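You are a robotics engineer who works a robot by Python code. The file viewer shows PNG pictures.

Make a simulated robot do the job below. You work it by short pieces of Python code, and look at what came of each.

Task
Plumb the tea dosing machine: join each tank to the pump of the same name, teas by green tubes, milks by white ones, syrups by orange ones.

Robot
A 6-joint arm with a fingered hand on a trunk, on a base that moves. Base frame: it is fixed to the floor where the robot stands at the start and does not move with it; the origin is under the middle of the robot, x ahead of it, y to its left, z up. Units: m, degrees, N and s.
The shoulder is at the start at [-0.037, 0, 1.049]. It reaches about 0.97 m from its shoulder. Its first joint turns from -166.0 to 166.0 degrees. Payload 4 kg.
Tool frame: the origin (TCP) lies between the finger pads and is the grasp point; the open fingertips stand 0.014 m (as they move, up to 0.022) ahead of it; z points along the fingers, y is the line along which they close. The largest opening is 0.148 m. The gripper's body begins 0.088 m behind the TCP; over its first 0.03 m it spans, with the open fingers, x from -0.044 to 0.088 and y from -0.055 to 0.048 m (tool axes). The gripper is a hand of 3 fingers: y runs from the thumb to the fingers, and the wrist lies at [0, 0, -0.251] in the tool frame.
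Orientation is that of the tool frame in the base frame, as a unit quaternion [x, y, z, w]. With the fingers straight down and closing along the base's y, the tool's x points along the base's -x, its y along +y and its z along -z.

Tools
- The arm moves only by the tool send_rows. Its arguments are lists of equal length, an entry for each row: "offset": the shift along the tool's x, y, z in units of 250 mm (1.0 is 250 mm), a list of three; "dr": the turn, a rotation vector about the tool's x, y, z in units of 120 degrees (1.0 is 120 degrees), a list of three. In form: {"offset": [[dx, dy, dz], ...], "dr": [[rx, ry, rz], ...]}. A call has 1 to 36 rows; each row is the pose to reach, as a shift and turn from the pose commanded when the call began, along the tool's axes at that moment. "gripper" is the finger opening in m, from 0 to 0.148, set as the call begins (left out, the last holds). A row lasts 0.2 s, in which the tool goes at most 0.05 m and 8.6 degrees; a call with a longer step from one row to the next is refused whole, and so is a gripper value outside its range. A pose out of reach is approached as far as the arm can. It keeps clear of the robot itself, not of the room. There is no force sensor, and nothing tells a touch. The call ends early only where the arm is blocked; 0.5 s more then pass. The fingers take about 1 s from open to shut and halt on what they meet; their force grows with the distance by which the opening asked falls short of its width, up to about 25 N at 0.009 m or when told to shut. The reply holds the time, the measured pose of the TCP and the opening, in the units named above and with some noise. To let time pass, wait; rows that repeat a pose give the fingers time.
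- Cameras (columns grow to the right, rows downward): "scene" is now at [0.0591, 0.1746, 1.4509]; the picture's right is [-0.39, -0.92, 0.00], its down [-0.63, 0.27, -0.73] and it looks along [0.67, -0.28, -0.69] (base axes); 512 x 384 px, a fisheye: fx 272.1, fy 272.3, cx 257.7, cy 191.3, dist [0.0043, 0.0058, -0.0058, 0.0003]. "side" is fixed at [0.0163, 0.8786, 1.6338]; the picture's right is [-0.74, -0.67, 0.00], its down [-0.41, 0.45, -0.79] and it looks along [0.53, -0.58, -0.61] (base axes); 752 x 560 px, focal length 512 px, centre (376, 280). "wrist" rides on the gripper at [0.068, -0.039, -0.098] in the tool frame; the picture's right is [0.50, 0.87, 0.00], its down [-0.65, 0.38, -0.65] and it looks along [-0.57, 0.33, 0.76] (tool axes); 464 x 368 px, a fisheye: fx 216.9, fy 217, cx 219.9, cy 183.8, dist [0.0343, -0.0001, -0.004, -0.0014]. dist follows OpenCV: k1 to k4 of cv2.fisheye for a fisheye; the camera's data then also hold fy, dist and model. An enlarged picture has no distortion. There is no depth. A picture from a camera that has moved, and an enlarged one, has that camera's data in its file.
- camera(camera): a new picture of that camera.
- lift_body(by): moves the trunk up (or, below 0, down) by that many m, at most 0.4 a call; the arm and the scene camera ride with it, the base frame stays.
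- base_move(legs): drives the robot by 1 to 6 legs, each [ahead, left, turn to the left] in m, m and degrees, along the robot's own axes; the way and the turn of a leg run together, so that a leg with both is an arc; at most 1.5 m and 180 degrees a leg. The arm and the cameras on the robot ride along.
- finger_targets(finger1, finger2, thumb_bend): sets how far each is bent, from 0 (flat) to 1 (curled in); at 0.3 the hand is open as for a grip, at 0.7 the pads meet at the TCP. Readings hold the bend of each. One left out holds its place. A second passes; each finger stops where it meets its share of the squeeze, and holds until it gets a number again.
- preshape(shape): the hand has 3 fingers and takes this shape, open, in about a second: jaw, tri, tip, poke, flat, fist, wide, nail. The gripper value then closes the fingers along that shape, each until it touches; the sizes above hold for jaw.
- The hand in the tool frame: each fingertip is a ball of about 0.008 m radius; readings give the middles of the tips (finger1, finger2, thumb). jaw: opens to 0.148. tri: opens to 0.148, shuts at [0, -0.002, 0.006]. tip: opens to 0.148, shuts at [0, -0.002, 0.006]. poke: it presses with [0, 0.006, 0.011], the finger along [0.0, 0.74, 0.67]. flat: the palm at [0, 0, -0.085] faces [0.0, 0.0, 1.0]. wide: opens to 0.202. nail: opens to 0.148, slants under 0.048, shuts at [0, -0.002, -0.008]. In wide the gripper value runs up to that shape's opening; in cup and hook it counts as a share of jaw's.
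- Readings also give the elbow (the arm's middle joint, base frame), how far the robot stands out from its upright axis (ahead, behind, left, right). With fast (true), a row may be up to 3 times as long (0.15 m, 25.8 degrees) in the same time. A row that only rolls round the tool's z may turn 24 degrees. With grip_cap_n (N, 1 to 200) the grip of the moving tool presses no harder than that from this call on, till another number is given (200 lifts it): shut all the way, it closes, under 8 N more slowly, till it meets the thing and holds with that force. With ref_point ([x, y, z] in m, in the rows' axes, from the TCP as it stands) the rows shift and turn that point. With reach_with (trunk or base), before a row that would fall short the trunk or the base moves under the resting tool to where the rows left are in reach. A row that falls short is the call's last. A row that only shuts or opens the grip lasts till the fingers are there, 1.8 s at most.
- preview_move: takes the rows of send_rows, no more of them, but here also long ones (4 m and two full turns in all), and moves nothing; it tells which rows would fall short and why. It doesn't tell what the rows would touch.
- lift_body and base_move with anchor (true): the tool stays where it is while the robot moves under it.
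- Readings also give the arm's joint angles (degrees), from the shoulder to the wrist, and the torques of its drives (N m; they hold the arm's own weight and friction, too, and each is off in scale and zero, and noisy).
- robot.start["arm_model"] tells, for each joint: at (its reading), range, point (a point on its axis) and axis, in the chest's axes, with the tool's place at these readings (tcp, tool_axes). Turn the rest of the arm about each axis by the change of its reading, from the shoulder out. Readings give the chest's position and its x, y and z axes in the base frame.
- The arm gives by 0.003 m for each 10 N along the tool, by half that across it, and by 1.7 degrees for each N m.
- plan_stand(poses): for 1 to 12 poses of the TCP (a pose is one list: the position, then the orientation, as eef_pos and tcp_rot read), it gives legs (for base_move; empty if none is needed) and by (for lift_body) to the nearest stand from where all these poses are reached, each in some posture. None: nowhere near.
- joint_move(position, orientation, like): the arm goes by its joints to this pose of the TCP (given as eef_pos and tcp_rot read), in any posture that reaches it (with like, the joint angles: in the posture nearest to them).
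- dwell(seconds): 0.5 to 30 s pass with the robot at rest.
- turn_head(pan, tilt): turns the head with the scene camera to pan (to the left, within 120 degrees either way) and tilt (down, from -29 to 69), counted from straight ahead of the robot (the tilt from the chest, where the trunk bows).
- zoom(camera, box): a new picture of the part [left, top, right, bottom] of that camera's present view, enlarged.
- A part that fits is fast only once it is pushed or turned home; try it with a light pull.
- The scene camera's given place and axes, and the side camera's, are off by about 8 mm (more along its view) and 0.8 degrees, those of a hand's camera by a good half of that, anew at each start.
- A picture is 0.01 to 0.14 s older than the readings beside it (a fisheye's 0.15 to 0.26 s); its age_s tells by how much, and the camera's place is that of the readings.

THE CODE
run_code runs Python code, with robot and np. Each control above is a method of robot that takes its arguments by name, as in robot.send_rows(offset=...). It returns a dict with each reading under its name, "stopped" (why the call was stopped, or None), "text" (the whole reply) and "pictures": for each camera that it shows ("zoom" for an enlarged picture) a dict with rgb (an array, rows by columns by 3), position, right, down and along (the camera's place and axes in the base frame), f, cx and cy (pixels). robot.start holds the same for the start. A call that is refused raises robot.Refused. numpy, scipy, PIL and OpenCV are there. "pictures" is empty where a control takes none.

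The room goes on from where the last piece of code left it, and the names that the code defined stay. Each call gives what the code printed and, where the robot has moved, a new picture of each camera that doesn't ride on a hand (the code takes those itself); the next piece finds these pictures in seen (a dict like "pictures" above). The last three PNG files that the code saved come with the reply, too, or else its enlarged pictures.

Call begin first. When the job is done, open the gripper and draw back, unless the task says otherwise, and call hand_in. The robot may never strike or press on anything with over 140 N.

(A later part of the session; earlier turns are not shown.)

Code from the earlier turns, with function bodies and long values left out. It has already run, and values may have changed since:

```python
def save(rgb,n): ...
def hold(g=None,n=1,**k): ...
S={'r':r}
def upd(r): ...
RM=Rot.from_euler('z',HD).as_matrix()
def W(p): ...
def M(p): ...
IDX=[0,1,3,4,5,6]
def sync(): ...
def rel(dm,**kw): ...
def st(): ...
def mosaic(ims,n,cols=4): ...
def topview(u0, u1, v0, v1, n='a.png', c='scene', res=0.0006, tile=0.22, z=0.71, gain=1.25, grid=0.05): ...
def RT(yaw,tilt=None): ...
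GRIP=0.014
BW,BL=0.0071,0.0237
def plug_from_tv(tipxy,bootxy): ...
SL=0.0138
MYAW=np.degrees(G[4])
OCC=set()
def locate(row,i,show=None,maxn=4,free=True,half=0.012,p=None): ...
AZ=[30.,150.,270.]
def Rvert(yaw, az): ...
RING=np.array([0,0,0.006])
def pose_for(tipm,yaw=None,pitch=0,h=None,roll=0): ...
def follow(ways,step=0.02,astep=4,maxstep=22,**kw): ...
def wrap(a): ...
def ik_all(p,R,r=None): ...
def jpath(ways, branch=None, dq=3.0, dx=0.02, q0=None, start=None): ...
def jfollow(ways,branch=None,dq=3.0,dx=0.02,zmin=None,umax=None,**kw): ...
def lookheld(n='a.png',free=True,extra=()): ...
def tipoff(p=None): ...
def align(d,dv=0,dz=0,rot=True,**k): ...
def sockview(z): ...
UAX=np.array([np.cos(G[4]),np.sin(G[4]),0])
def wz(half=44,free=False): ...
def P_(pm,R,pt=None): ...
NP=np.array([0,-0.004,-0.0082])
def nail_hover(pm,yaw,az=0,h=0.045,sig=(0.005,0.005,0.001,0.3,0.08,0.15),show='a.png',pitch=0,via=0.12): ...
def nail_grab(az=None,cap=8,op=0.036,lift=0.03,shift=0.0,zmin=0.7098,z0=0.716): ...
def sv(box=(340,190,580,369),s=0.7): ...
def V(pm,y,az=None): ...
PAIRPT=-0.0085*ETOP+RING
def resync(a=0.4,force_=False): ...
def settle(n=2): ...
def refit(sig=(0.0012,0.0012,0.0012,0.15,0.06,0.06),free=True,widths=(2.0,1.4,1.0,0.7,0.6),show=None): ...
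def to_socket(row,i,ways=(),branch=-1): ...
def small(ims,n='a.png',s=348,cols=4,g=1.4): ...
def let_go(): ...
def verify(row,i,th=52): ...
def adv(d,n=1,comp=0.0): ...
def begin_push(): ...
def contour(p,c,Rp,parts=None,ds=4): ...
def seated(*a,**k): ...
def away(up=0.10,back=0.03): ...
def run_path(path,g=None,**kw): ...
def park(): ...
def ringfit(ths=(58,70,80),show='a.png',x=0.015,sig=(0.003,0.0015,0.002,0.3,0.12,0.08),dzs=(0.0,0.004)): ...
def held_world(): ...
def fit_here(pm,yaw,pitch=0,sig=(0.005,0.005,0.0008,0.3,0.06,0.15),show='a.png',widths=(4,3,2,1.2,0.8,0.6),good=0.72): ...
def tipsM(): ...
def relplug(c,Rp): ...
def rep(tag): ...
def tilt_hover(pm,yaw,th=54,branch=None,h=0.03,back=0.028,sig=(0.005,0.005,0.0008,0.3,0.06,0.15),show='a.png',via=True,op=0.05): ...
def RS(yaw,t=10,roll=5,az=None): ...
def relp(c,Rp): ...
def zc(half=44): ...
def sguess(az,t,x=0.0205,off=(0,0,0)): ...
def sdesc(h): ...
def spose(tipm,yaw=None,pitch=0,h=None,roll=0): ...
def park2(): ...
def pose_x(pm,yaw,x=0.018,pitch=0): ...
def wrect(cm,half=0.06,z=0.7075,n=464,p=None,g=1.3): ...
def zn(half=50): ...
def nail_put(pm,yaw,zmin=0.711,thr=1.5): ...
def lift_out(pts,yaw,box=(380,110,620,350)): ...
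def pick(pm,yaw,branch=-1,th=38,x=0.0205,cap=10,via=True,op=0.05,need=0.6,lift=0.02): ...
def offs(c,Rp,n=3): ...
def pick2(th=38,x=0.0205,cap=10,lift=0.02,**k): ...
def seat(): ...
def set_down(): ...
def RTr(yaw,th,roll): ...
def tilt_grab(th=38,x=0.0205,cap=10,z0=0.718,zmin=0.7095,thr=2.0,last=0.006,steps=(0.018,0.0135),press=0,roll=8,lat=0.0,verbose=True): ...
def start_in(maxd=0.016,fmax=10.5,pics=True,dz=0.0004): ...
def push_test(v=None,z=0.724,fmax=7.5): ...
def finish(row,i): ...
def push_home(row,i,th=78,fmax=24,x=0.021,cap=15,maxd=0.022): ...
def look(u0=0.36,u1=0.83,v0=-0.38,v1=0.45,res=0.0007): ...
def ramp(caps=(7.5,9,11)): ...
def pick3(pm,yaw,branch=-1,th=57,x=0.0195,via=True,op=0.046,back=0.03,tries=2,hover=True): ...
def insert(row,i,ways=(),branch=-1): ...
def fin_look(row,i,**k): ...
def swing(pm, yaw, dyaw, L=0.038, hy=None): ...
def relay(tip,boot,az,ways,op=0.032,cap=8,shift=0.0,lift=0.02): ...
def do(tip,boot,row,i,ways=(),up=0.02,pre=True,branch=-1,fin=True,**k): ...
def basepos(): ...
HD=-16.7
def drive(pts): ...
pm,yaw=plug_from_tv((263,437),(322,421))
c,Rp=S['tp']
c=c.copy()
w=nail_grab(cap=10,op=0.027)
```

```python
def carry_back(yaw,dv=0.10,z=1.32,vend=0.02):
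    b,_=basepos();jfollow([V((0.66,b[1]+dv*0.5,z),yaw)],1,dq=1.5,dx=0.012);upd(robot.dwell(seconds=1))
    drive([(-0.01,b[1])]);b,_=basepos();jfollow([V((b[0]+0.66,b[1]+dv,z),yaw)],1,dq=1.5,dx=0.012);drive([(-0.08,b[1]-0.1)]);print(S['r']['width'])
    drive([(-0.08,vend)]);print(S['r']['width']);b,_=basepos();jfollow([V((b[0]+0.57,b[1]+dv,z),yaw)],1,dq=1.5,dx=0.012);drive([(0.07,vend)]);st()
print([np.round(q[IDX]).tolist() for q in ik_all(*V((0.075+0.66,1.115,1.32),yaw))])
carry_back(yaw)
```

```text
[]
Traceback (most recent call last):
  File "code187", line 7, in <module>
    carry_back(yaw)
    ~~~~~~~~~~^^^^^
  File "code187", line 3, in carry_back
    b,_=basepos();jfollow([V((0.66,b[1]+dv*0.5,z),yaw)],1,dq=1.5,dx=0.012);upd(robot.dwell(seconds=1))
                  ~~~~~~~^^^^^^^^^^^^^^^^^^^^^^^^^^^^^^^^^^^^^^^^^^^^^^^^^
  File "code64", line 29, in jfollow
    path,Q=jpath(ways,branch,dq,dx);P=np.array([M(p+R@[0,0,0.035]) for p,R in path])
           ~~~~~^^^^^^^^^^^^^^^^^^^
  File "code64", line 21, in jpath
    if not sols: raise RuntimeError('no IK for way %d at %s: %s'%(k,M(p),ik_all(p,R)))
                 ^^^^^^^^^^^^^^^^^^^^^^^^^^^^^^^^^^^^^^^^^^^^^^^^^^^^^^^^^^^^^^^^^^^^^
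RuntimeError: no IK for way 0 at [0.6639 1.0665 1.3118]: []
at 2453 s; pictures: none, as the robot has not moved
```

```python
b,_=basepos()
for z in(1.22,1.26,1.30):
    for du in(0.52,0.56,0.60,0.64):
        print(z,du,[np.round(q[IDX]).tolist() for q in ik_all(*V((b[0]+du,b[1]+0.08,z),yaw))])
```

```text
1.22 0.52 [[-9.0, 20.0, 75.0, -1.0, 80.0, -6.0]]
1.22 0.56 [[-9.0, 27.0, 63.0, -1.0, 85.0, -7.0]]
1.22 0.6 [[-8.0, 36.0, 48.0, -1.0, 91.0, -7.0]]
1.22 0.64 []
1.26 0.52 [[-9.0, 20.0, 68.0, -1.0, 87.0, -6.0]]
1.26 0.56 [[-9.0, 28.0, 55.0, -1.0, 92.0, -7.0]]
1.26 0.6 [[-8.0, 39.0, 37.0, -1.0, 100.0, -7.0]]
1.26 0.64 []
1.3 0.52 [[-9.0, 21.0, 60.0, -1.0, 94.0, -6.0]]
1.3 0.56 [[-9.0, 30.0, 45.0, -1.0, 100.0, -7.0]]
1.3 0.6 []
1.3 0.64 []
at 2453 s; pictures: none, as the robot has not moved
```

```python
def carry_back(yaw,dv=0.08,z=1.25,vend=0.02,du=0.585):
    b,_=basepos();jfollow([V((b[0]+du-0.02,b[1]-0.1,z+0.02),yaw),V((b[0]+du,b[1]+dv,z),yaw)],1,dq=1.5,dx=0.012);upd(robot.dwell(seconds=1))
    drive([(-0.07,b[1]-0.03),(-0.07,vend)]);print(S['r']['width']);drive([(0.07,vend)]);st()
carry_back(yaw)
```

```text
base (array([-0.0734,  0.0222]), -16.8)
0.0117
base (array([0.0677, 0.0214]), -17.3)
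t 2476.6 M [0.6584 0.0984 1.2413] q [-8.2, 33.9, 0.0, 46.8, -0.9, 94.4, -7.1] w 0.0119 err [0. 0. 0.] [0. 0. 0.]
at 2477 s; pictures: scene, side
```

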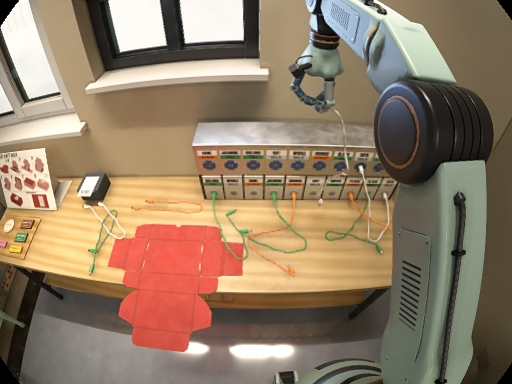

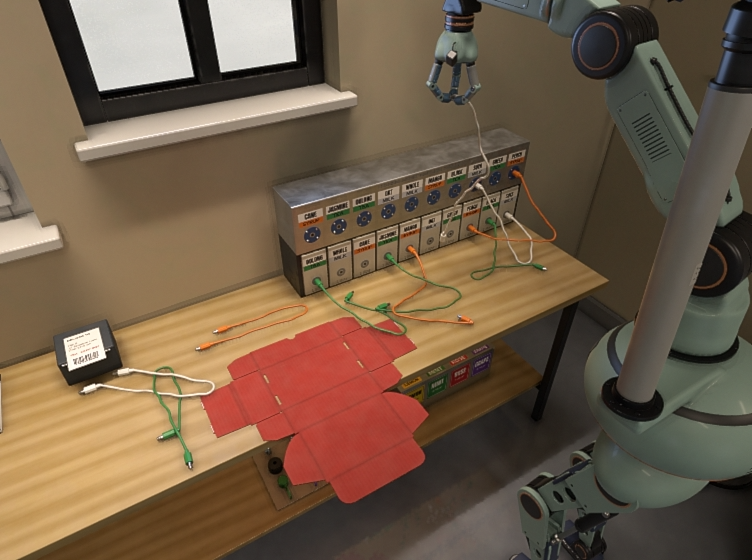

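```python
upd(robot.turn_head(pan=-10,tilt=45))
lift_out([(0.63,0.02,1.24,5),(0.64,0.0,1.10,5),(0.66,0.0,0.96,5),(0.68,0.0,0.84,5)],yaw,box=(350,130,590,370))
```

```text
0.0115 0.0121 0.0118 0.0117
at 2501 s; pictures: scene, side, a.png
```

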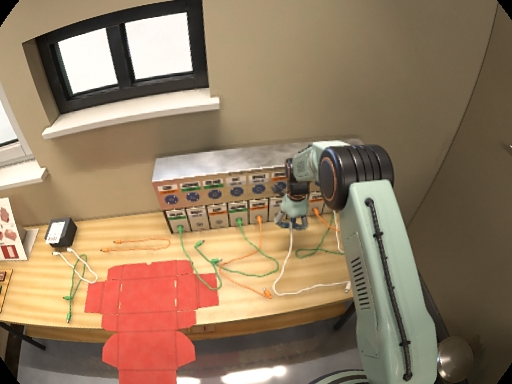

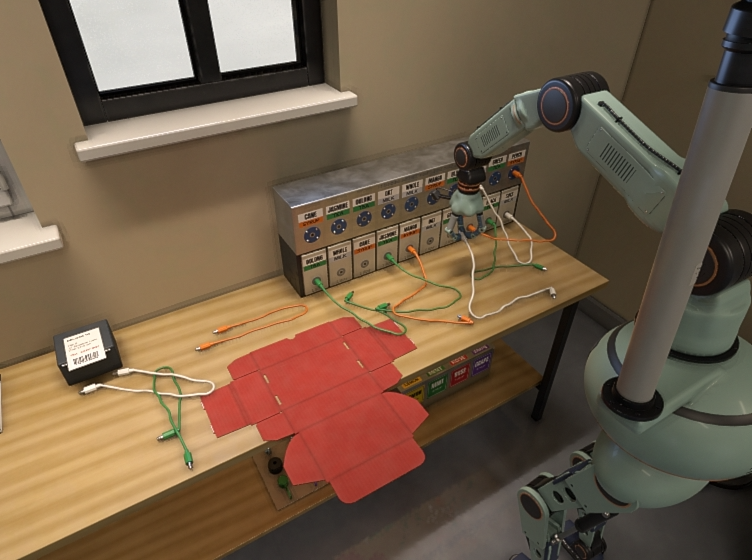

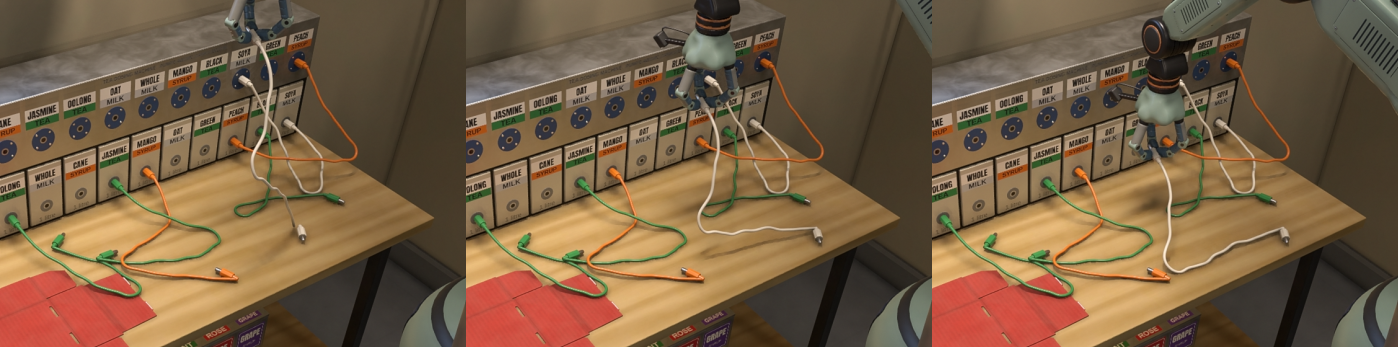

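```python
im=nail_put((0.685,0.005),0);save(im,'a.png')
```

```text
put at 0.7145000000000002
at 2514 s; pictures: scene, side, a.png
```

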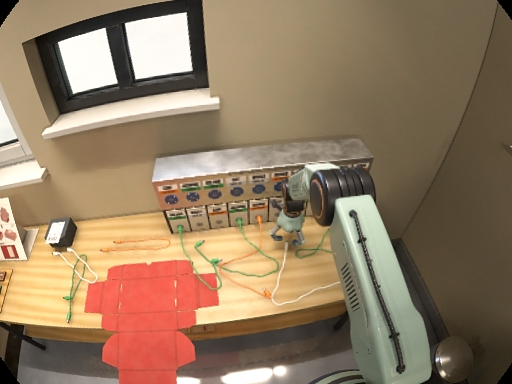

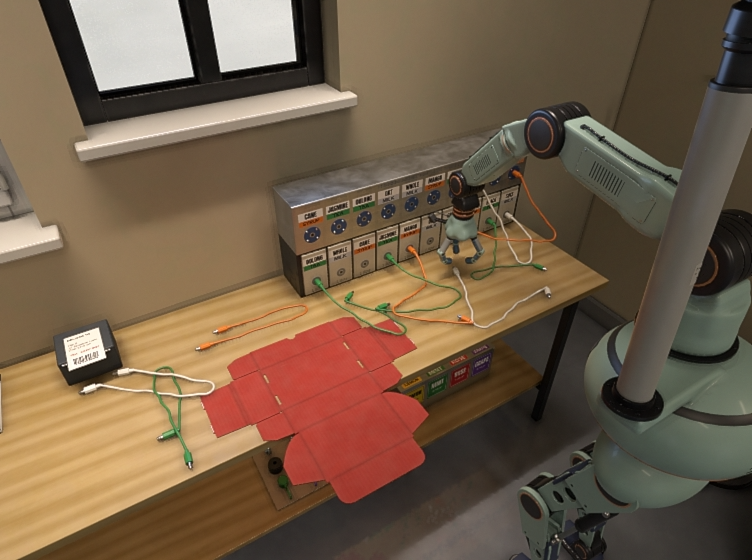

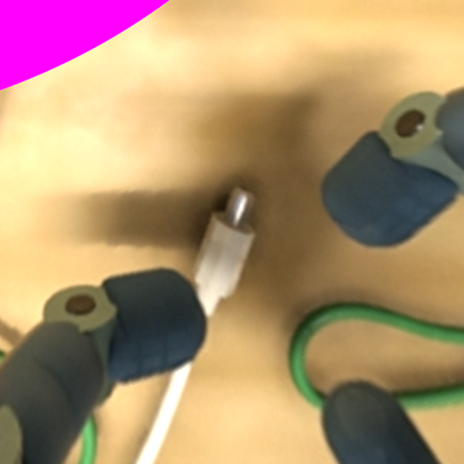

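```python
def recal(v=0.03,row='T',i=5,z=0.82):
    rel((-0.02,0,0.05),step=0.02)
    if S['r']['shape']!='jaw': upd(robot.preshape(shape='jaw'))
    upd(hold(0.1,n=1));jfollow([P_((0.69,v,z),RT(0,60))],-1,dq=3.5,dx=0.025);settle(3);S['gsig']=0.01;o=[]
    for k in range(3): locate(row,i,None,maxn=5);o.append(S['off'])
    S['gsig']=0.0015;print('mean',(np.mean(o,0)*1000).round(1));upd(hold(0.046,n=2));return np.mean(o,0)
tvsave=S['tv'];off=recal();S['tv']=tvsave
```

```text
sockets ['T5', 'T6', 'P5'] off [ 0.6  1.1 -0.1] res 0.2
sockets ['T5', 'T6', 'P5'] off [ 0.6  1.1 -0.1] res 0.2
sockets ['T5', 'T6', 'P5'] off [ 0.6  1.1 -0.1] res 0.2
mean [ 0.6  1.1 -0.1]
at 2523 s; pictures: scene, side, 4364_zoom.png, 4365_zoom.png, 4366_zoom.png
```

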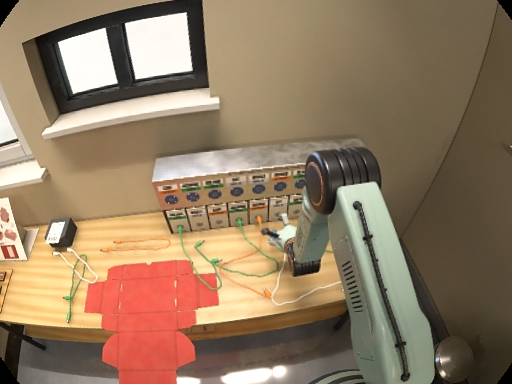

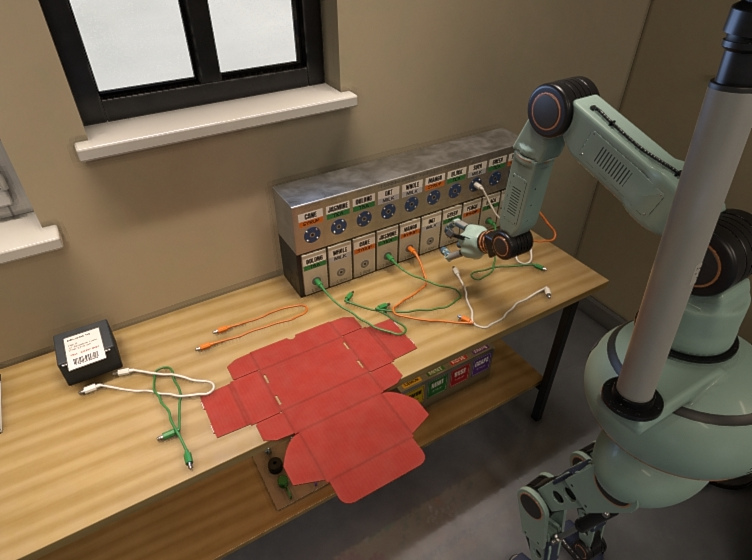

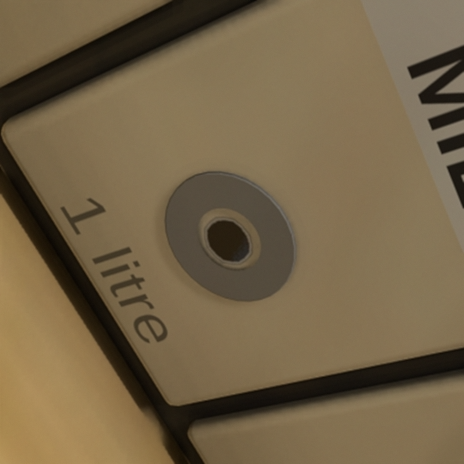

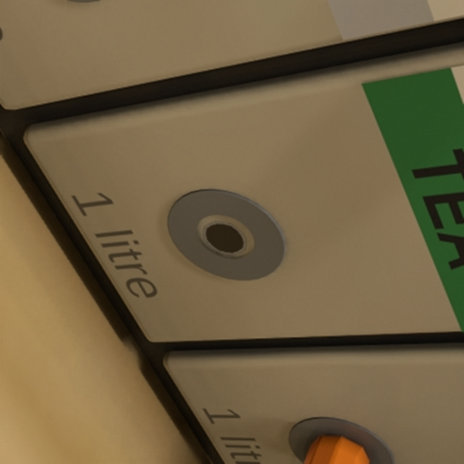

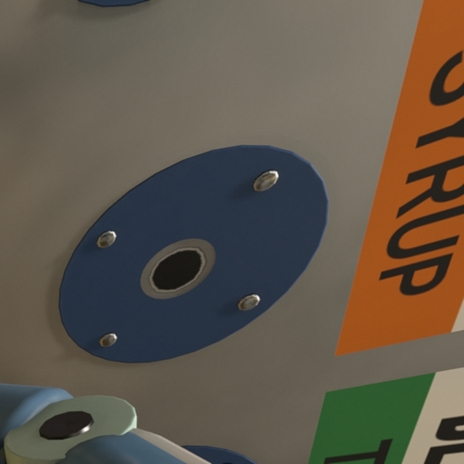

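```python
do((244,190),(201,316),'T',5,pre=False)
```

```text
[0.673  0.0099 0.712 ] -18.84322537694705
plug [0.6754 0.0086 0.7132] [-20.1  -0.7] {'x': [2.6, -0.0, 1.3, 16.8, -0.0, -1.4], 'inl': 97, 'n': 113, 'mad': 0.101}
shut [0.7 1.5 3. ] 0.0142 [[-20.5, -13.4, 1.0], [-20.3, 11.6, 0.2], [-15.2, -0.5, 15.9]] 25.1
eff tilt 55.9 side -1.6 tip [ 9.3  5.8 35.4] fingers [[-20.2, -13.8, 1.7], [-21.6, 13.1, 1.0], [-12.0, -1.6, 17.0]] {'x': [1.5, 0.2, 1.0, -2.4, -3.0, -1.7], 'inl': 83, 'n': 110, 'mad': 0.082} 0.0152
held True 26.9 seat 1.4
refit eff tilt 55.8 side -1.5 tip [ 9.2  6.7 36.4] fingers [[-21.6, -13.6, 4.3], [-21.5, 12.6, 1.0], [-17.2, 0.8, 16.8]] 55 81 0.06 26.4
ramped True seat 2.7
t 2553.8 M [0.7436 0.0109 0.7646] q [1.1, 67.9, 0.0, 95.1, -2.9, -43.8, 60.9] w 0.0165 err [-0.54 -1.38  0.55] [ 0.03 -0.04 -0.05]
refit eff tilt 53.6 side -1.7 tip [ 9.8  7.4 35.7] fingers [[-21.8, -13.4, 2.3], [-22.7, 13.0, 2.4], [-16.5, 1.0, 16.8]] 52 75 0.08 26.4
sockets ['T5'] off [0.6 0.4 0.6] res 0.0
refit eff tilt 52.6 side -1.4 tip [10.3  7.5 35.3] fingers [[-21.7, -13.4, 2.3], [-22.6, 13.0, 2.4], [-16.1, 0.9, 16.7]] 58 75 0.066 26.4
sockets ['T5'] off [-0.   0.3 -0.3] res 0.0
tipoff [-10.2   0.3   0.7]
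[(2, 0.5, -0.7, -0.3, 0.4), (4, 3.6, -0.5, 0.1, 0.2), (6, 5.6, 0.3, -0.2, -0.2), (8, 8.3, -1.4, -0.1, 0.9), (10, 9.0, -2.2, -0.3, 0.1), (12, 10.1, -4.2, -0.3, 0.9), (14, 12.5, -5.1, -0.5, 2.2), (16, 13.4, -6.1, 0.2, 0.8), (18, 14.3, -11.3, 0.6, 4.5)] [[-8.5, -12.9, 5.5], [-7.3, 12.0, 5.3], [4.6, 0.4, 1.9]] 24.9
body front to face 3.9 mm v,z [-0.   0.5] [0.9 1.2] {'x': [1.1, -0.2, 0.4, 18.1, -0.4, 1.7], 'inl': 98, 'n': 129, 'mad': 0.057}
[3.1 0.3 0.5] [[-6.3, -10.5, 5.3], [-6.3, 10.0, 5.0], [13.9, -0.1, 5.6]]
click False [(0, 0.4, 3.1, 0.1, 0.4), (2, 0.7, -1.2, 0.4, 0.2), (4, 1.1, -5.7, 1.1, 1.4), (6, 2.3, -8.5, 0.8, 1.4), (8, 2.6, -10.2, 0.8, 1.6), (10, 4.4, -11.3, 0.2, 1.2), (12, 6.8, -11.6, 0.4, 0.6), (14, 7.5, -14.1, 0.4, 0.5), (16, 8.0, -17.7, -0.7, 1.5), (18, 8.8, -21.4, -0.3, 1.9), (20, 8.3, -24.3, -0.0, 1.1)] [[-7.0, -10.1, 4.6], [-5.2, 10.5, 4.9], [12.9, -0.1, 4.7]]
body front to face 1.2 mm v,z [0.2 0.1] [3.2 4.8] {'x': [1.9, -0.6, -1.0, -3.8, -4.9, 3.3], 'inl': 66, 'n': 130, 'mad': 0.112}
HOME T 5
at 2600 s; pictures: scene, side, c.png, b.png, a.png
```

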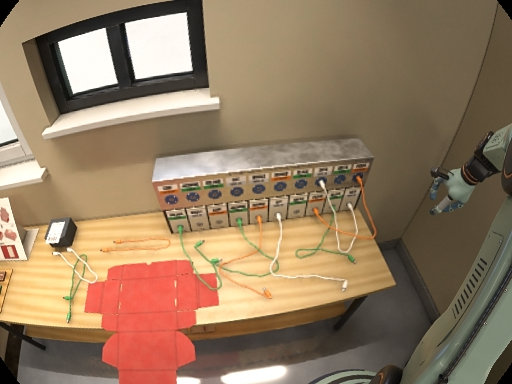

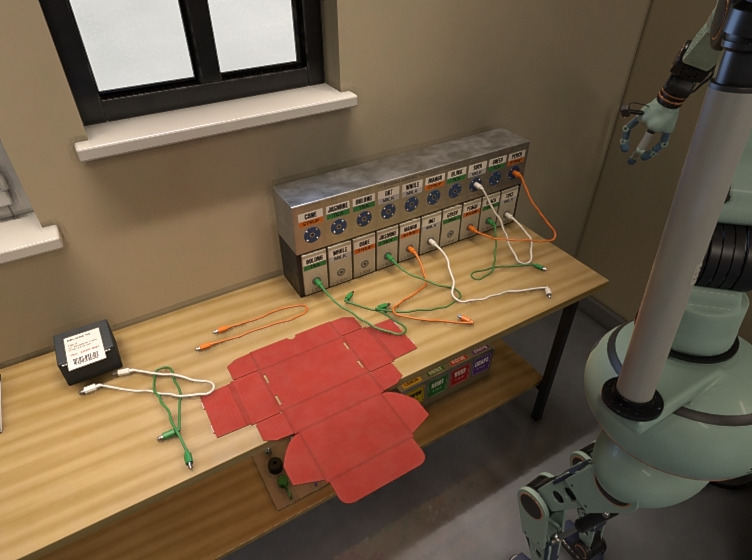

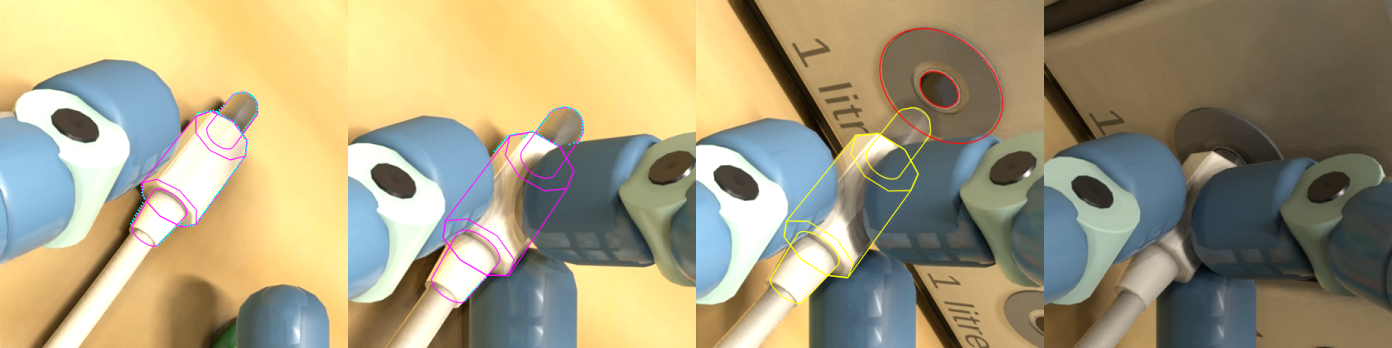

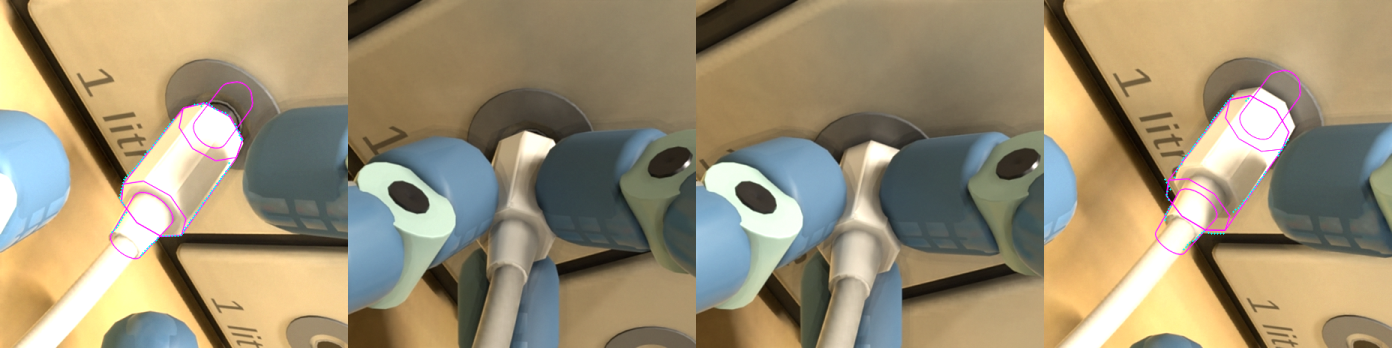

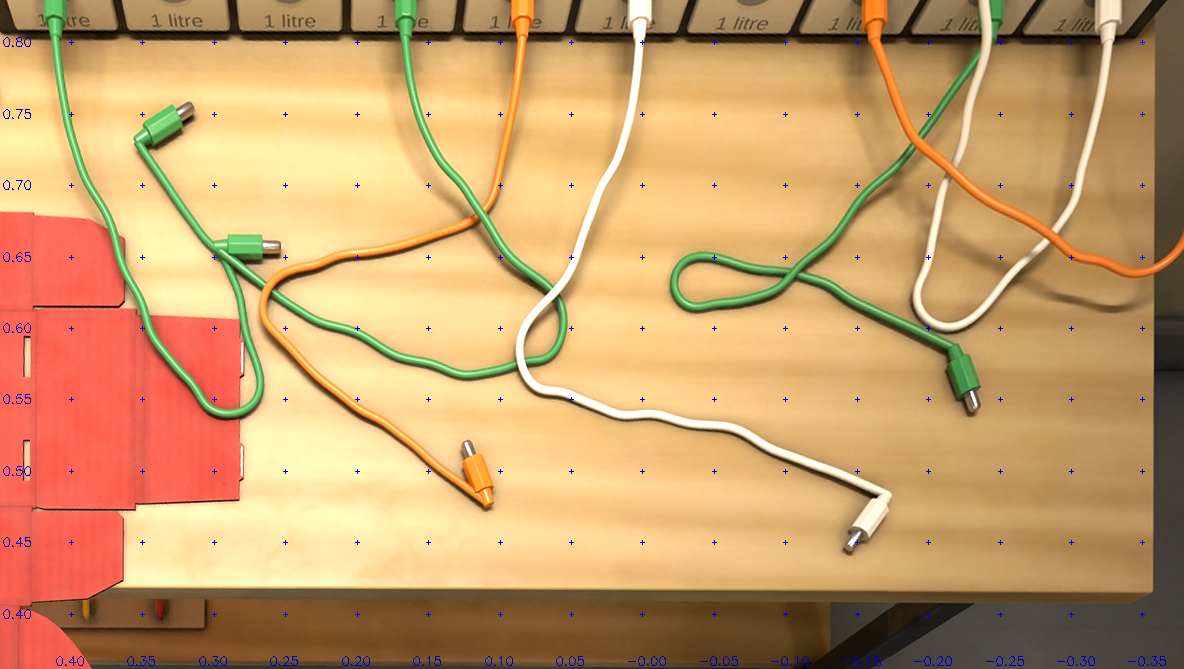

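```python
def go_left(uend=0.10,vend=1.0):
    b,_=basepos();jfollow([V((b[0]+0.43,b[1]-0.05,1.10),0,0)],1,dq=3.8,dx=0.035);upd(robot.turn_head(pan=-10,tilt=50))
    drive([(-0.07,b[1]),(-0.07,vend),(uend,vend)])
go_left();b,_=basepos();jfollow([V((b[0]+0.40,b[1]+0.33,1.15),30,0)],1,dq=3.8,dx=0.035);topview(0.36,0.95,0.40,1.20,res=0.0008);
```

```text
base (array([0.0973, 0.9957]), -17.3)
at 2621 s; pictures: scene, side, a.png
```

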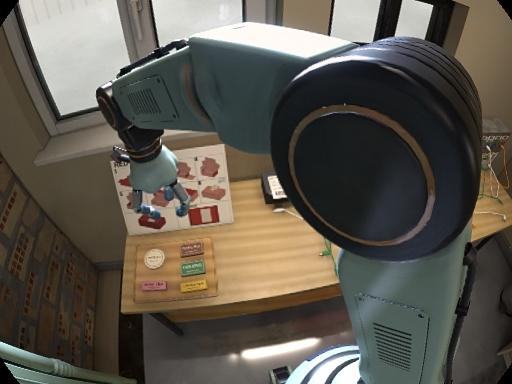

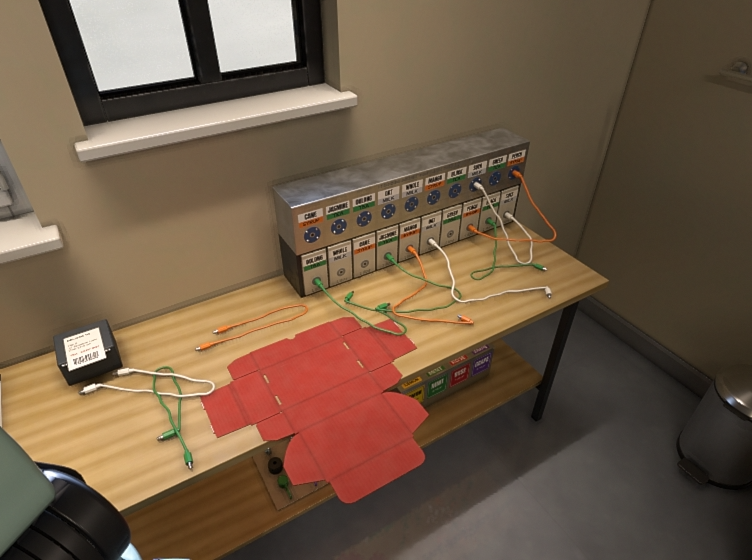

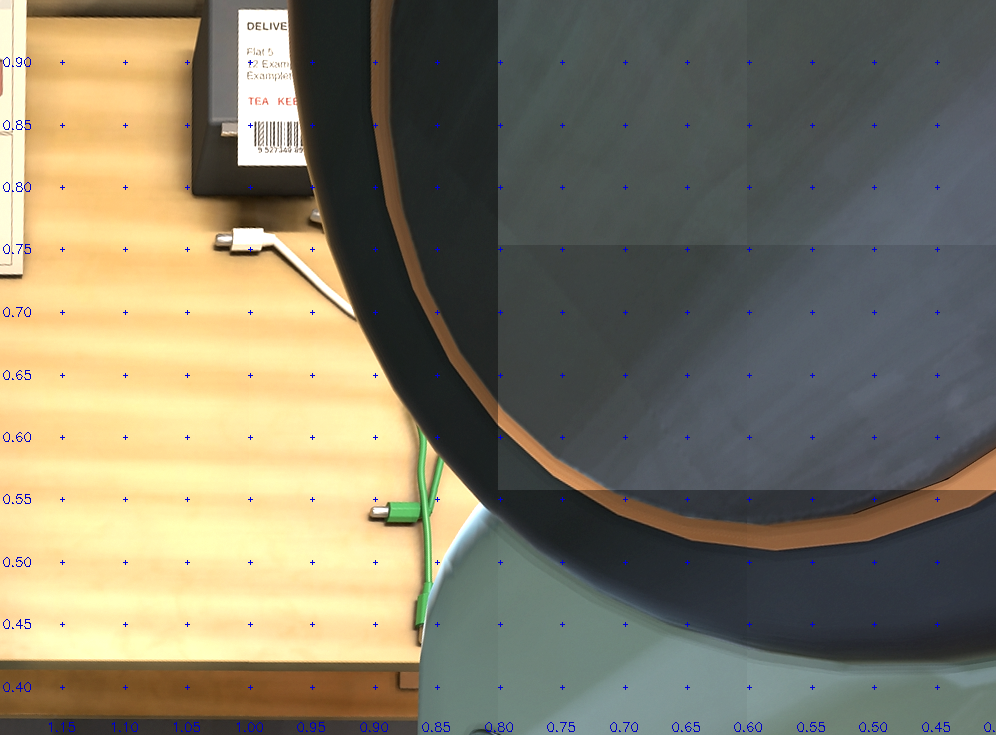

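```python
jfollow([V((b[0]+0.43,b[1]+0.05,1.10),0,0)],1,dq=3.8,dx=0.035);jfollow([V((b[0]+0.30,b[1]-0.42,1.10),-20,0)],1,dq=3.8,dx=0.035);topview(0.36,0.95,0.40,1.20,res=0.0008);
```

```text
at 2627 s; pictures: scene, side, a.png
```

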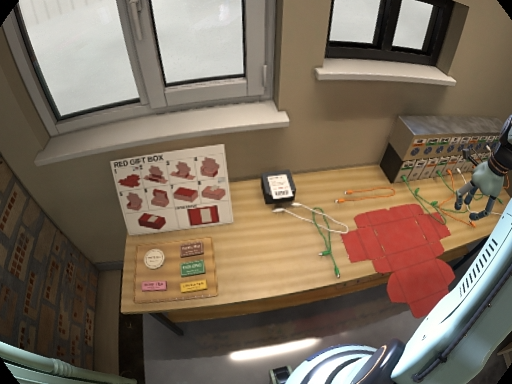

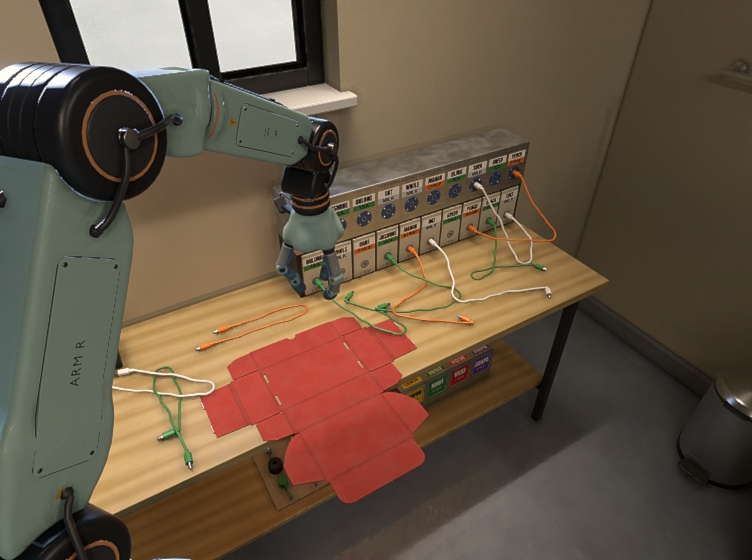

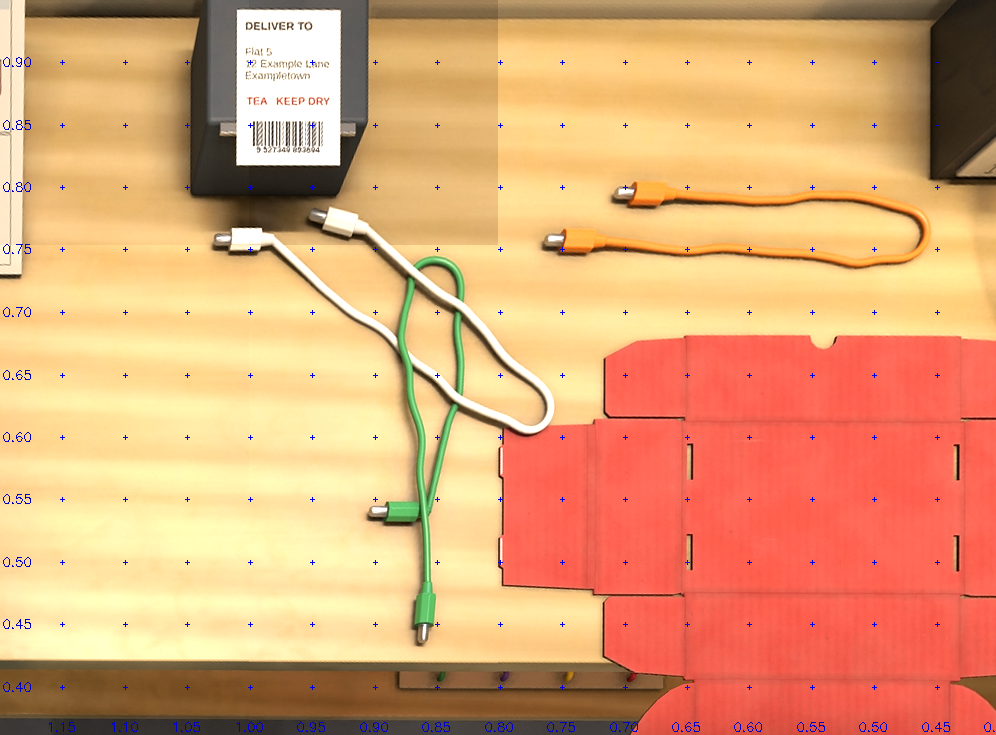

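```python
pm,yaw=plug_from_tv((421,644),(428,581));print(pm,yaw)
nail_hover(pm,yaw,az=180,show=None);ims=list(S['ims']);st()
if S['info']['inl']>90:
    w=nail_grab(cap=10,op=0.03);ims+=S['ims'];small(ims,'b.png',g=1.1)
    if w>0.008: lift_out([(0.52,0.87,0.86),(0.60,0.88,0.98),(0.62,0.88,1.10),(0.62,0.88,1.20),(0.62,0.88,1.32)],yaw,box=(40,250,280,490))
else: mosaic(ims,'a.png')
```

```text
[0.4645 0.8599 0.712 ] 173.65980825409002
plug [0.4598 0.8601 0.712 ] [175.6  -2. ] {'x': [2.5, 0.3, -0.0, -0.5, 2.6, 1.1], 'inl': 158, 'n': 158, 'mad': 0.082}
t 2636.3 M [0.466  0.8564 0.7484] q [19.7, 51.2, 0.0, 118.4, 17.4, 6.1, 58.9] w 0.0473 err [ 1.92  0.49 -0.4 ] [0.23 0.02 0.08]
[(0.7128, 0.5), (0.712, 2.4)] width 0.0179 0.0159 [[-4.5, -10.4, -9.9], [-8.4, 15.9, -8.3], [12.7, -1.1, -9.3]]
0.0159 0.0158 0.0134 0.0134 0.0134
at 2669 s; pictures: scene, side, b.png, a.png
```

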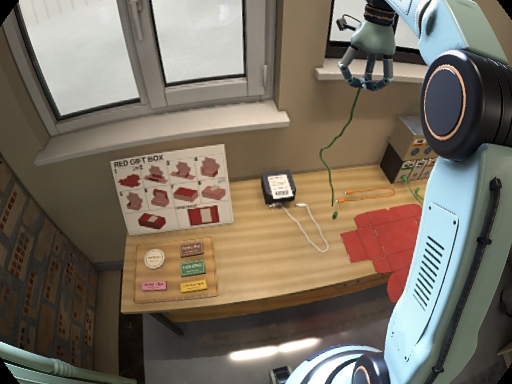

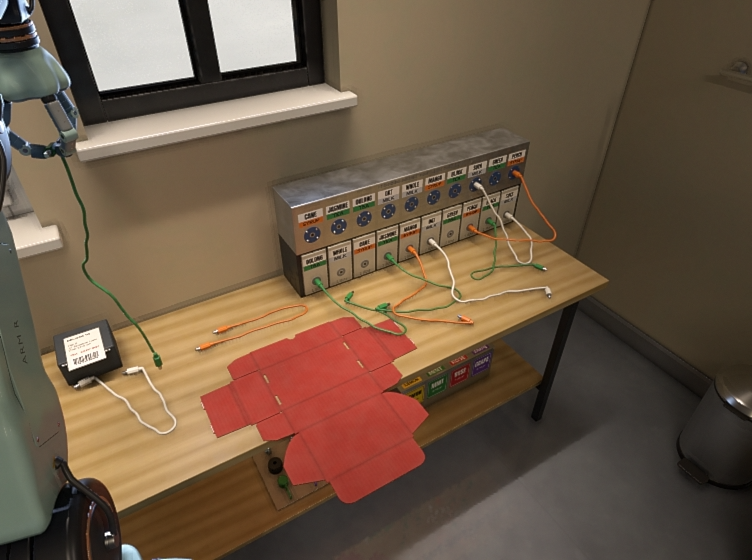

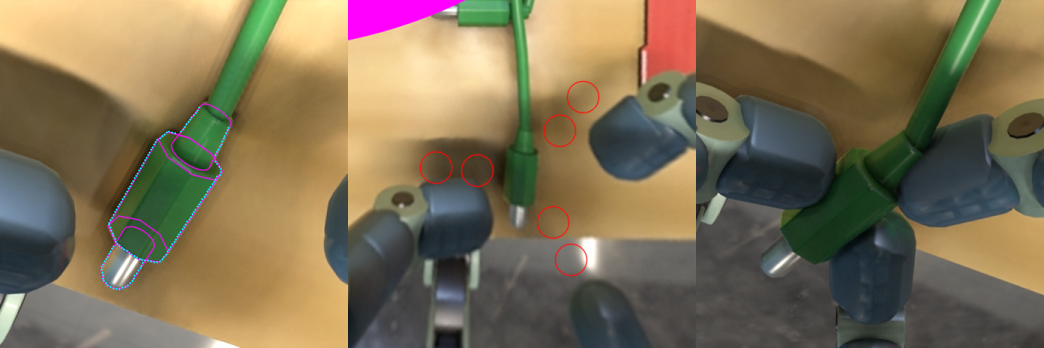

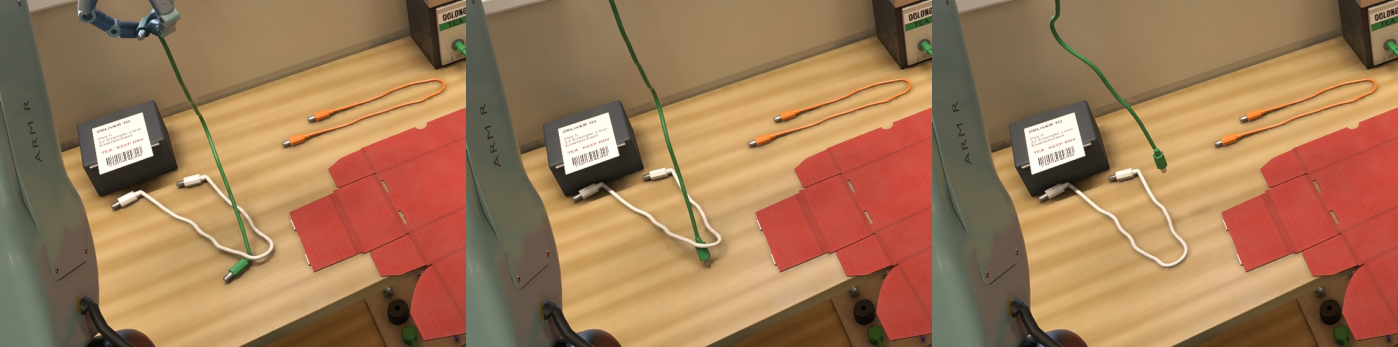

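```python
import inspect
print(S.keys(), OCC, yaw)
r=robot.camera(camera='side'); 
from PIL import Image
Image.fromarray(r['pictures']['side']['rgb']).save('side.png')
```

```text
save (rgb, n)
camR (p)
ray (p, uv)
proj (p, X)
tri (rays)
onz (p, uv, z)
Z (c, box, n=None, free=True)
hold (g=None, n=1, **k)
upd (r)
pose ()
W (p)
M (p)
unit (v)
Rtool (yaw, tilt, front=150.0)
fk_chest (q)
fk (q, r=None)
ik (p, R, q0=None, r=None)
rows (p0, R0, path)
interp (p0, R0, p, R, step, astep)
sync ()
run_path (path, g=None, **kw)
err ()
goto (p=None, R=None, step=0.04, astep=7, g=None, **kw)
gm (pm, R=None, **kw)
rel (dm, **kw)
st ()
cam (n=None, c='wrist', free=True)
ZP (X, half=35, n=None, p=None, c='wrist')
port0 (row, i)
rect (p, c, ex, ey, half, res, halfy=None)
findhole (p, X, half=0.025, res=0.0002)
mosaic (ims, n, cols=4)
fingers_free (p, X, margin=0.02)
collect (maxn=8, show=None, store=True)
gridpt (g, row, i)
resid (x, mode, obs=None)
check (path, q0=None, r=None)
chk (p, R, step=0.03, astep=5)
avgpose (cmd, ps, Rc, pc, w=(0.45, 0.25, 0.3))
res2 (x)
fixcam (p, free=True)
to (x, y)
P_ (pm, R, pt=None)
handview (front=150, half=0.09)
rawZ (c, box)
f (x)
fixfixed (p, c)
topview (u0, u1, v0, v1, n='a.png', c='scene', res=0.0006, tile=0.22, z=0.71, gain=1.25, grid=0.05)
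tv (x, y)
tips ()
fing (b, b2=None, b3=None)
tcp_for (pm, R, pt=None)
gp (pm, R=None, **kw)
pinchpos ()
T3 ()
ft (f1=None, f2=None, th=None, wait=0.5)
RT (yaw, tilt=None)
plugpts (c, Rp)
drawplug (im, p, c, Rp, col=(255, 255, 0), s=1)
nominal_plug (tilt=None)
chroma (rgb, s=1.0)
samp (img, uv)
contour (p, c, Rp, parts=None, ds=4)
fitplug (pics, c, Rp, sig, widths=(3.0, 2.0, 1.2, 0.8, 0.6), occl=None, show=None, fg=None, extra=None, shift=None)
Ryaw (yaw, pitch=0)
yawpitch (Rp)
sidezoom (X, h=47, n=None, c='side')
finger_balls ()
occmask (p, tool, Xplug)
held_guess ()
describe (ct, Rt)
go (pm, R=None, step=0.03, astep=6, **kw)
over (n='a.png', box=(300, 130, 620, 370))
plug_from_tv (tipxy, bootxy)
fit_table (pm, yaw, show='a.png', sig=(0.005, 0.005, 0.0005, 0.1, 0.03, 0.15), pitch=0, widths=(4, 3, 2, 1.2, 0.8, 0.6), fg=None)
hover (pm, yaw, h=0.012, back=0.025, tilt=None, op=0.56, **k)
grab (back=0.015, op=0.61, mid=0.64, cl=0.7, cap=12, tilt=None, pitch=0, lat=0, thr=1.5, up=0.001, z0=0.717, zmin=0.7119, probe=True, top=0.62)
inhand (show='a.png', guess=None, free=True, fg=None, quiet=False, pitches=(0, 12, -12), settle=True)
tq ()
jac (q=None)
force (t0, t1=None)
touch (pm, R, z0=0.718, thr=1.5, dz=0.0005)
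gap ()
watch (n=4)
tipz ()
cmdpinch ()
visible (p, X, rad=0.007)
locate (row, i, show=None, maxn=4, free=True, half=0.012, p=None)
pose_for (tipm, yaw=None, pitch=0, h=None, roll=0)
gotool (p, R, step=0.03, astep=6, **kw)
setcfg (top, tilt)
TT ()
midtip ()
fp (b=None, top=None, wait=0.5)
plug_from_px (p, tipuv, bootuv, z=0.712)
approach (back=0.015, op=0.61, mid=0.636, cap=12, tilt=None, pitch=0, lat=0, thr=1.5, up=0.001, z0=0.716, zmin=0.7113, top=0.62)
pinchzoom ()
Rvert (yaw, az)
gt (pm, R, pt, **k)
nail_balls ()
jaw_balls ()
fit_held (gs, show='a.png', free=True, half=50, sig=(0.004, 0.003, 0.003, 0.3, 0.2, 0.2), fg=None, extra=None, widths=(3, 2, 1.2, 0.8, 0.6, 0.6))
frame_from_axis (a)
ring_guess (th, x=0.015)
desc (h)
zc (half=44)
edges (p, ch, lu_, oc, c, Rp, wmm, fg)
occall (p, tool, X)
plan (ways, step=0.02, astep=4, q0=None, start=None)
follow (ways, step=0.02, astep=4, maxstep=22, **kw)
wrap (a)
ik_all (p, R, r=None)
jpath (ways, branch=None, dq=3.0, dx=0.02, q0=None, start=None)
jfollow (ways, branch=None, dq=3.0, dx=0.02, zmin=None, umax=None, **kw)
lookheld (n='a.png', free=True, extra=())
refit (sig=(0.0012, 0.0012, 0.0012, 0.15, 0.06, 0.06), free=True, widths=(2.0, 1.4, 1.0, 0.7, 0.6), show=None)
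tipoff (p=None)
align (d, dv=0, dz=0, rot=True, **k)
sockview (z)
wz (half=44, free=False)
seated (*a, **k)
push_home (row, i, th=78, fmax=24, x=0.021, cap=15, maxd=0.022)
park ()
nail_hover (pm, yaw, az=0, h=0.045, sig=(0.005, 0.005, 0.001, 0.3, 0.08, 0.15), show='a.png', pitch=0, via=0.12)
nail_grab (az=None, cap=8, op=0.036, lift=0.03, shift=0.0, zmin=0.7098, z0=0.716)
sv (box=(340, 190, 580, 369), s=0.7)
V (pm, y, az=None)
tilt_hover (pm, yaw, th=54, branch=None, h=0.03, back=0.028, sig=(0.005, 0.005, 0.0008, 0.3, 0.06, 0.15), show='a.png', via=True, op=0.05)
fit_here (pm, yaw, pitch=0, sig=(0.005, 0.005, 0.0008, 0.3, 0.06, 0.15), show='a.png', widths=(4, 3, 2, 1.2, 0.8, 0.6), good=0.72)
tilt_grab (th=38, x=0.0205, cap=10, z0=0.718, zmin=0.7095, thr=2.0, last=0.006, steps=(0.018, 0.0135), press=0, roll=8, lat=0.0, verbose=True)
ringfit (ths=(58, 70, 80), show='a.png', x=0.015, sig=(0.003, 0.0015, 0.002, 0.3, 0.12, 0.08), dzs=(0.0, 0.004))
resync (a=0.4, force_=False)
settle (n=2)
to_socket (row, i, ways=(), branch=-1)
small (ims, n='a.png', s=348, cols=4, g=1.4)
adv (d, n=1, comp=0.0)
begin_push ()
start_in (maxd=0.016, fmax=10.5, pics=True, dz=0.0004)
let_go ()
verify (row, i, th=52)
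_contour (p, c, Rp, parts=('body', 'boot', 'spig'), ds=4)
_seated (row, i, show='a.png', depth=0.006, free=True, side=True)
away (up=0.1, back=0.03)
held_world ()
tipsM ()
relplug (c, Rp)
rep (tag)
RS (yaw, t=10, roll=5, az=None)
relp (c, Rp)
sguess (az, t, x=0.0205, off=(0, 0, 0))
sdesc (h)
spose (tipm, yaw=None, pitch=0, h=None, roll=0)
park2 ()
pose_x (pm, yaw, x=0.018, pitch=0)
wrect (cm, half=0.06, z=0.7075, n=464, p=None, g=1.3)
zn (half=50)
nail_put (pm, yaw, zmin=0.711, thr=1.5)
lift_out (pts, yaw, box=(380, 110, 620, 350))
pick (pm, yaw, branch=-1, th=38, x=0.0205, cap=10, via=True, op=0.05, need=0.6, lift=0.02)
pick2 (th=38, x=0.0205, cap=10, lift=0.02, **k)
offs (c, Rp, n=3)
seat ()
set_down ()
RTr (yaw, th, roll)
push_test (v=None, z=0.724, fmax=7.5)
finish (row, i)
look (u0=0.36, u1=0.83, v0=-0.38, v1=0.45, res=0.0007)
ramp (caps=(7.5, 9, 11))
pick3 (pm, yaw, branch=-1, th=57, x=0.0195, via=True, op=0.046, back=0.03, tries=2, hover=True)
insert (row, i, ways=(), branch=-1)
fin_look (row, i, **k)
swing (pm, yaw, dyaw, L=0.038, hy=None)
relay (tip, boot, az, ways, op=0.032, cap=8, shift=0.0, lift=0.02)
do (tip, boot, row, i, ways=(), up=0.02, pre=True, branch=-1, fin=True, **k)
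basepos ()
drive (pts)
recal (v=0.03, row='T', i=5, z=0.82)
go_left (uend=0.1, vend=1.0)
dict_keys(['r', 'cmd', 'tv', 'ims', 'tp', 'z', 'p', 'h', 'fg', 'sock_t', 'n_obs', 'off', 'info', 'col', 't0', 'zs', 'az', 'rs', 'goff', 'u0', 'tot', 'log', 'F', 'pims', 'iims', 'click', 'gsig']) {('T', 3), ('T', 9), ('T', 5), ('P', 7), ('T', 8), ('T', 4), ('T', 7), ('P', 9), ('T', 0)} 173.65980825409002
at 2672 s; pictures: side.png
```

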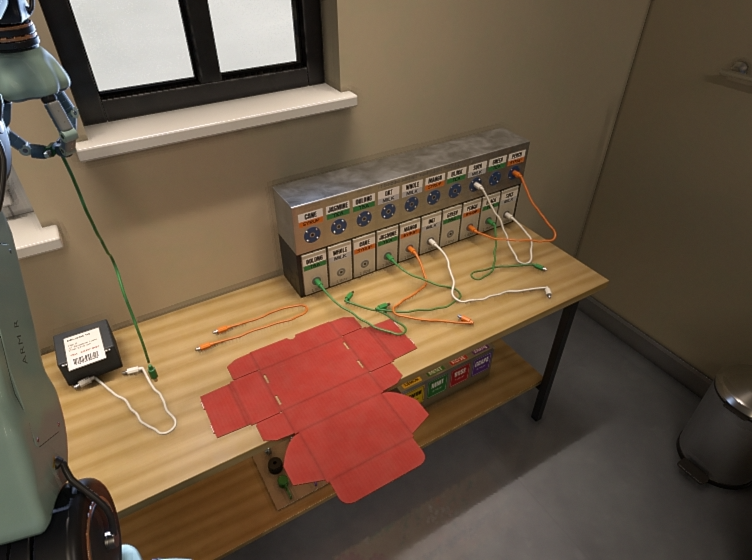

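```python
print(HD,MYAW,UAX,NP,RING,PAIRPT,BL,SL,GRIP,AZ)
st();print(S['r']['width'])
```

```text
-16.7 -0.2703217350010391 [ 1.     -0.0047  0.    ] [ 0.     -0.004  -0.0082] [0.    0.    0.006] [-0.0074 -0.0042  0.006 ] 0.0237 0.0138 0.014 [30.0, 150.0, 270.0]
t 2668.8 M [0.6205 0.8758 1.3124] q [13.4, 23.4, 0.0, 53.0, 1.2, 98.7, 82.9] w 0.0134 err [ 0.93 -0.18  0.6 ] [-0.1  -0.12 -0.14]
0.0134
at 2672 s; pictures: none, as the robot has not moved
```

```python
b,_=basepos()
for du,z in((0.585,1.25),(0.56,1.29),(0.54,1.31),(0.52,1.31)):
    print(du,z,[np.round(s_,0).tolist() for s_ in ik_all(*V((b[0]+du,b[1]+0.08,z),yaw))])
print(np.round(S['r']['joint angles']))
```

```text
0.585 1.25 [[-8.0, 32.0, 0.0, 50.0, -1.0, 93.0, 104.0]]
0.56 1.29 [[-8.0, 28.0, 0.0, 50.0, -1.0, 97.0, 104.0]]
0.54 1.31 [[-8.0, 25.0, 0.0, 53.0, -1.0, 98.0, 104.0]]
0.52 1.31 [[-9.0, 20.0, 0.0, 59.0, -1.0, 95.0, 105.0]]
[13. 23.  0. 53.  1. 99. 83.]
at 2672 s; pictures: none, as the robot has not moved
```

```python
carry_back(yaw,z=1.29,du=0.56)
upd(robot.turn_head(pan=-10,tilt=45));print(S['r']['width'])
```

```text
base (array([-0.066 ,  0.0181]), -16.4)
0.0134
base (array([0.0704, 0.0143]), -16.6)
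t 2693.6 M [0.6274 0.0955 1.2824] q [-8.3, 28.2, 0.0, 50.1, -0.7, 96.8, 104.2] w 0.0134 err [0. 0. 0.] [0. 0. 0.]
0.0134
at 2695 s; pictures: scene, side
```

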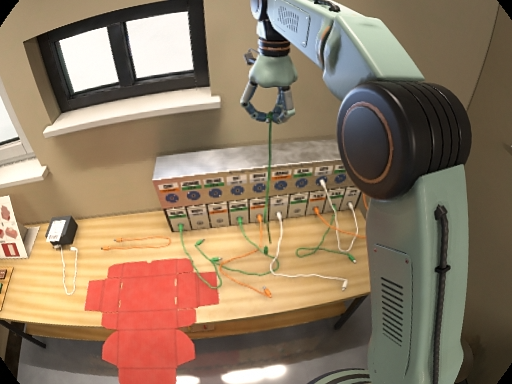

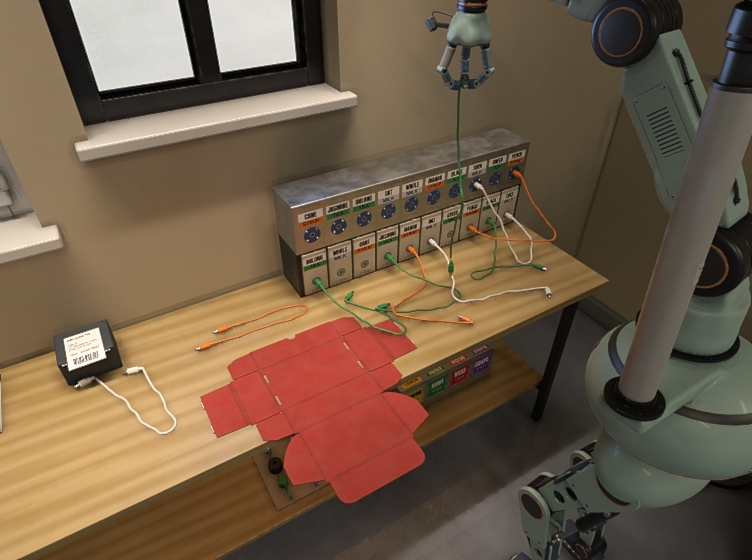

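```python
topview(0.36,0.83,-0.38,0.45,res=0.0007);
```

```text
at 2698 s; pictures: a.png
```

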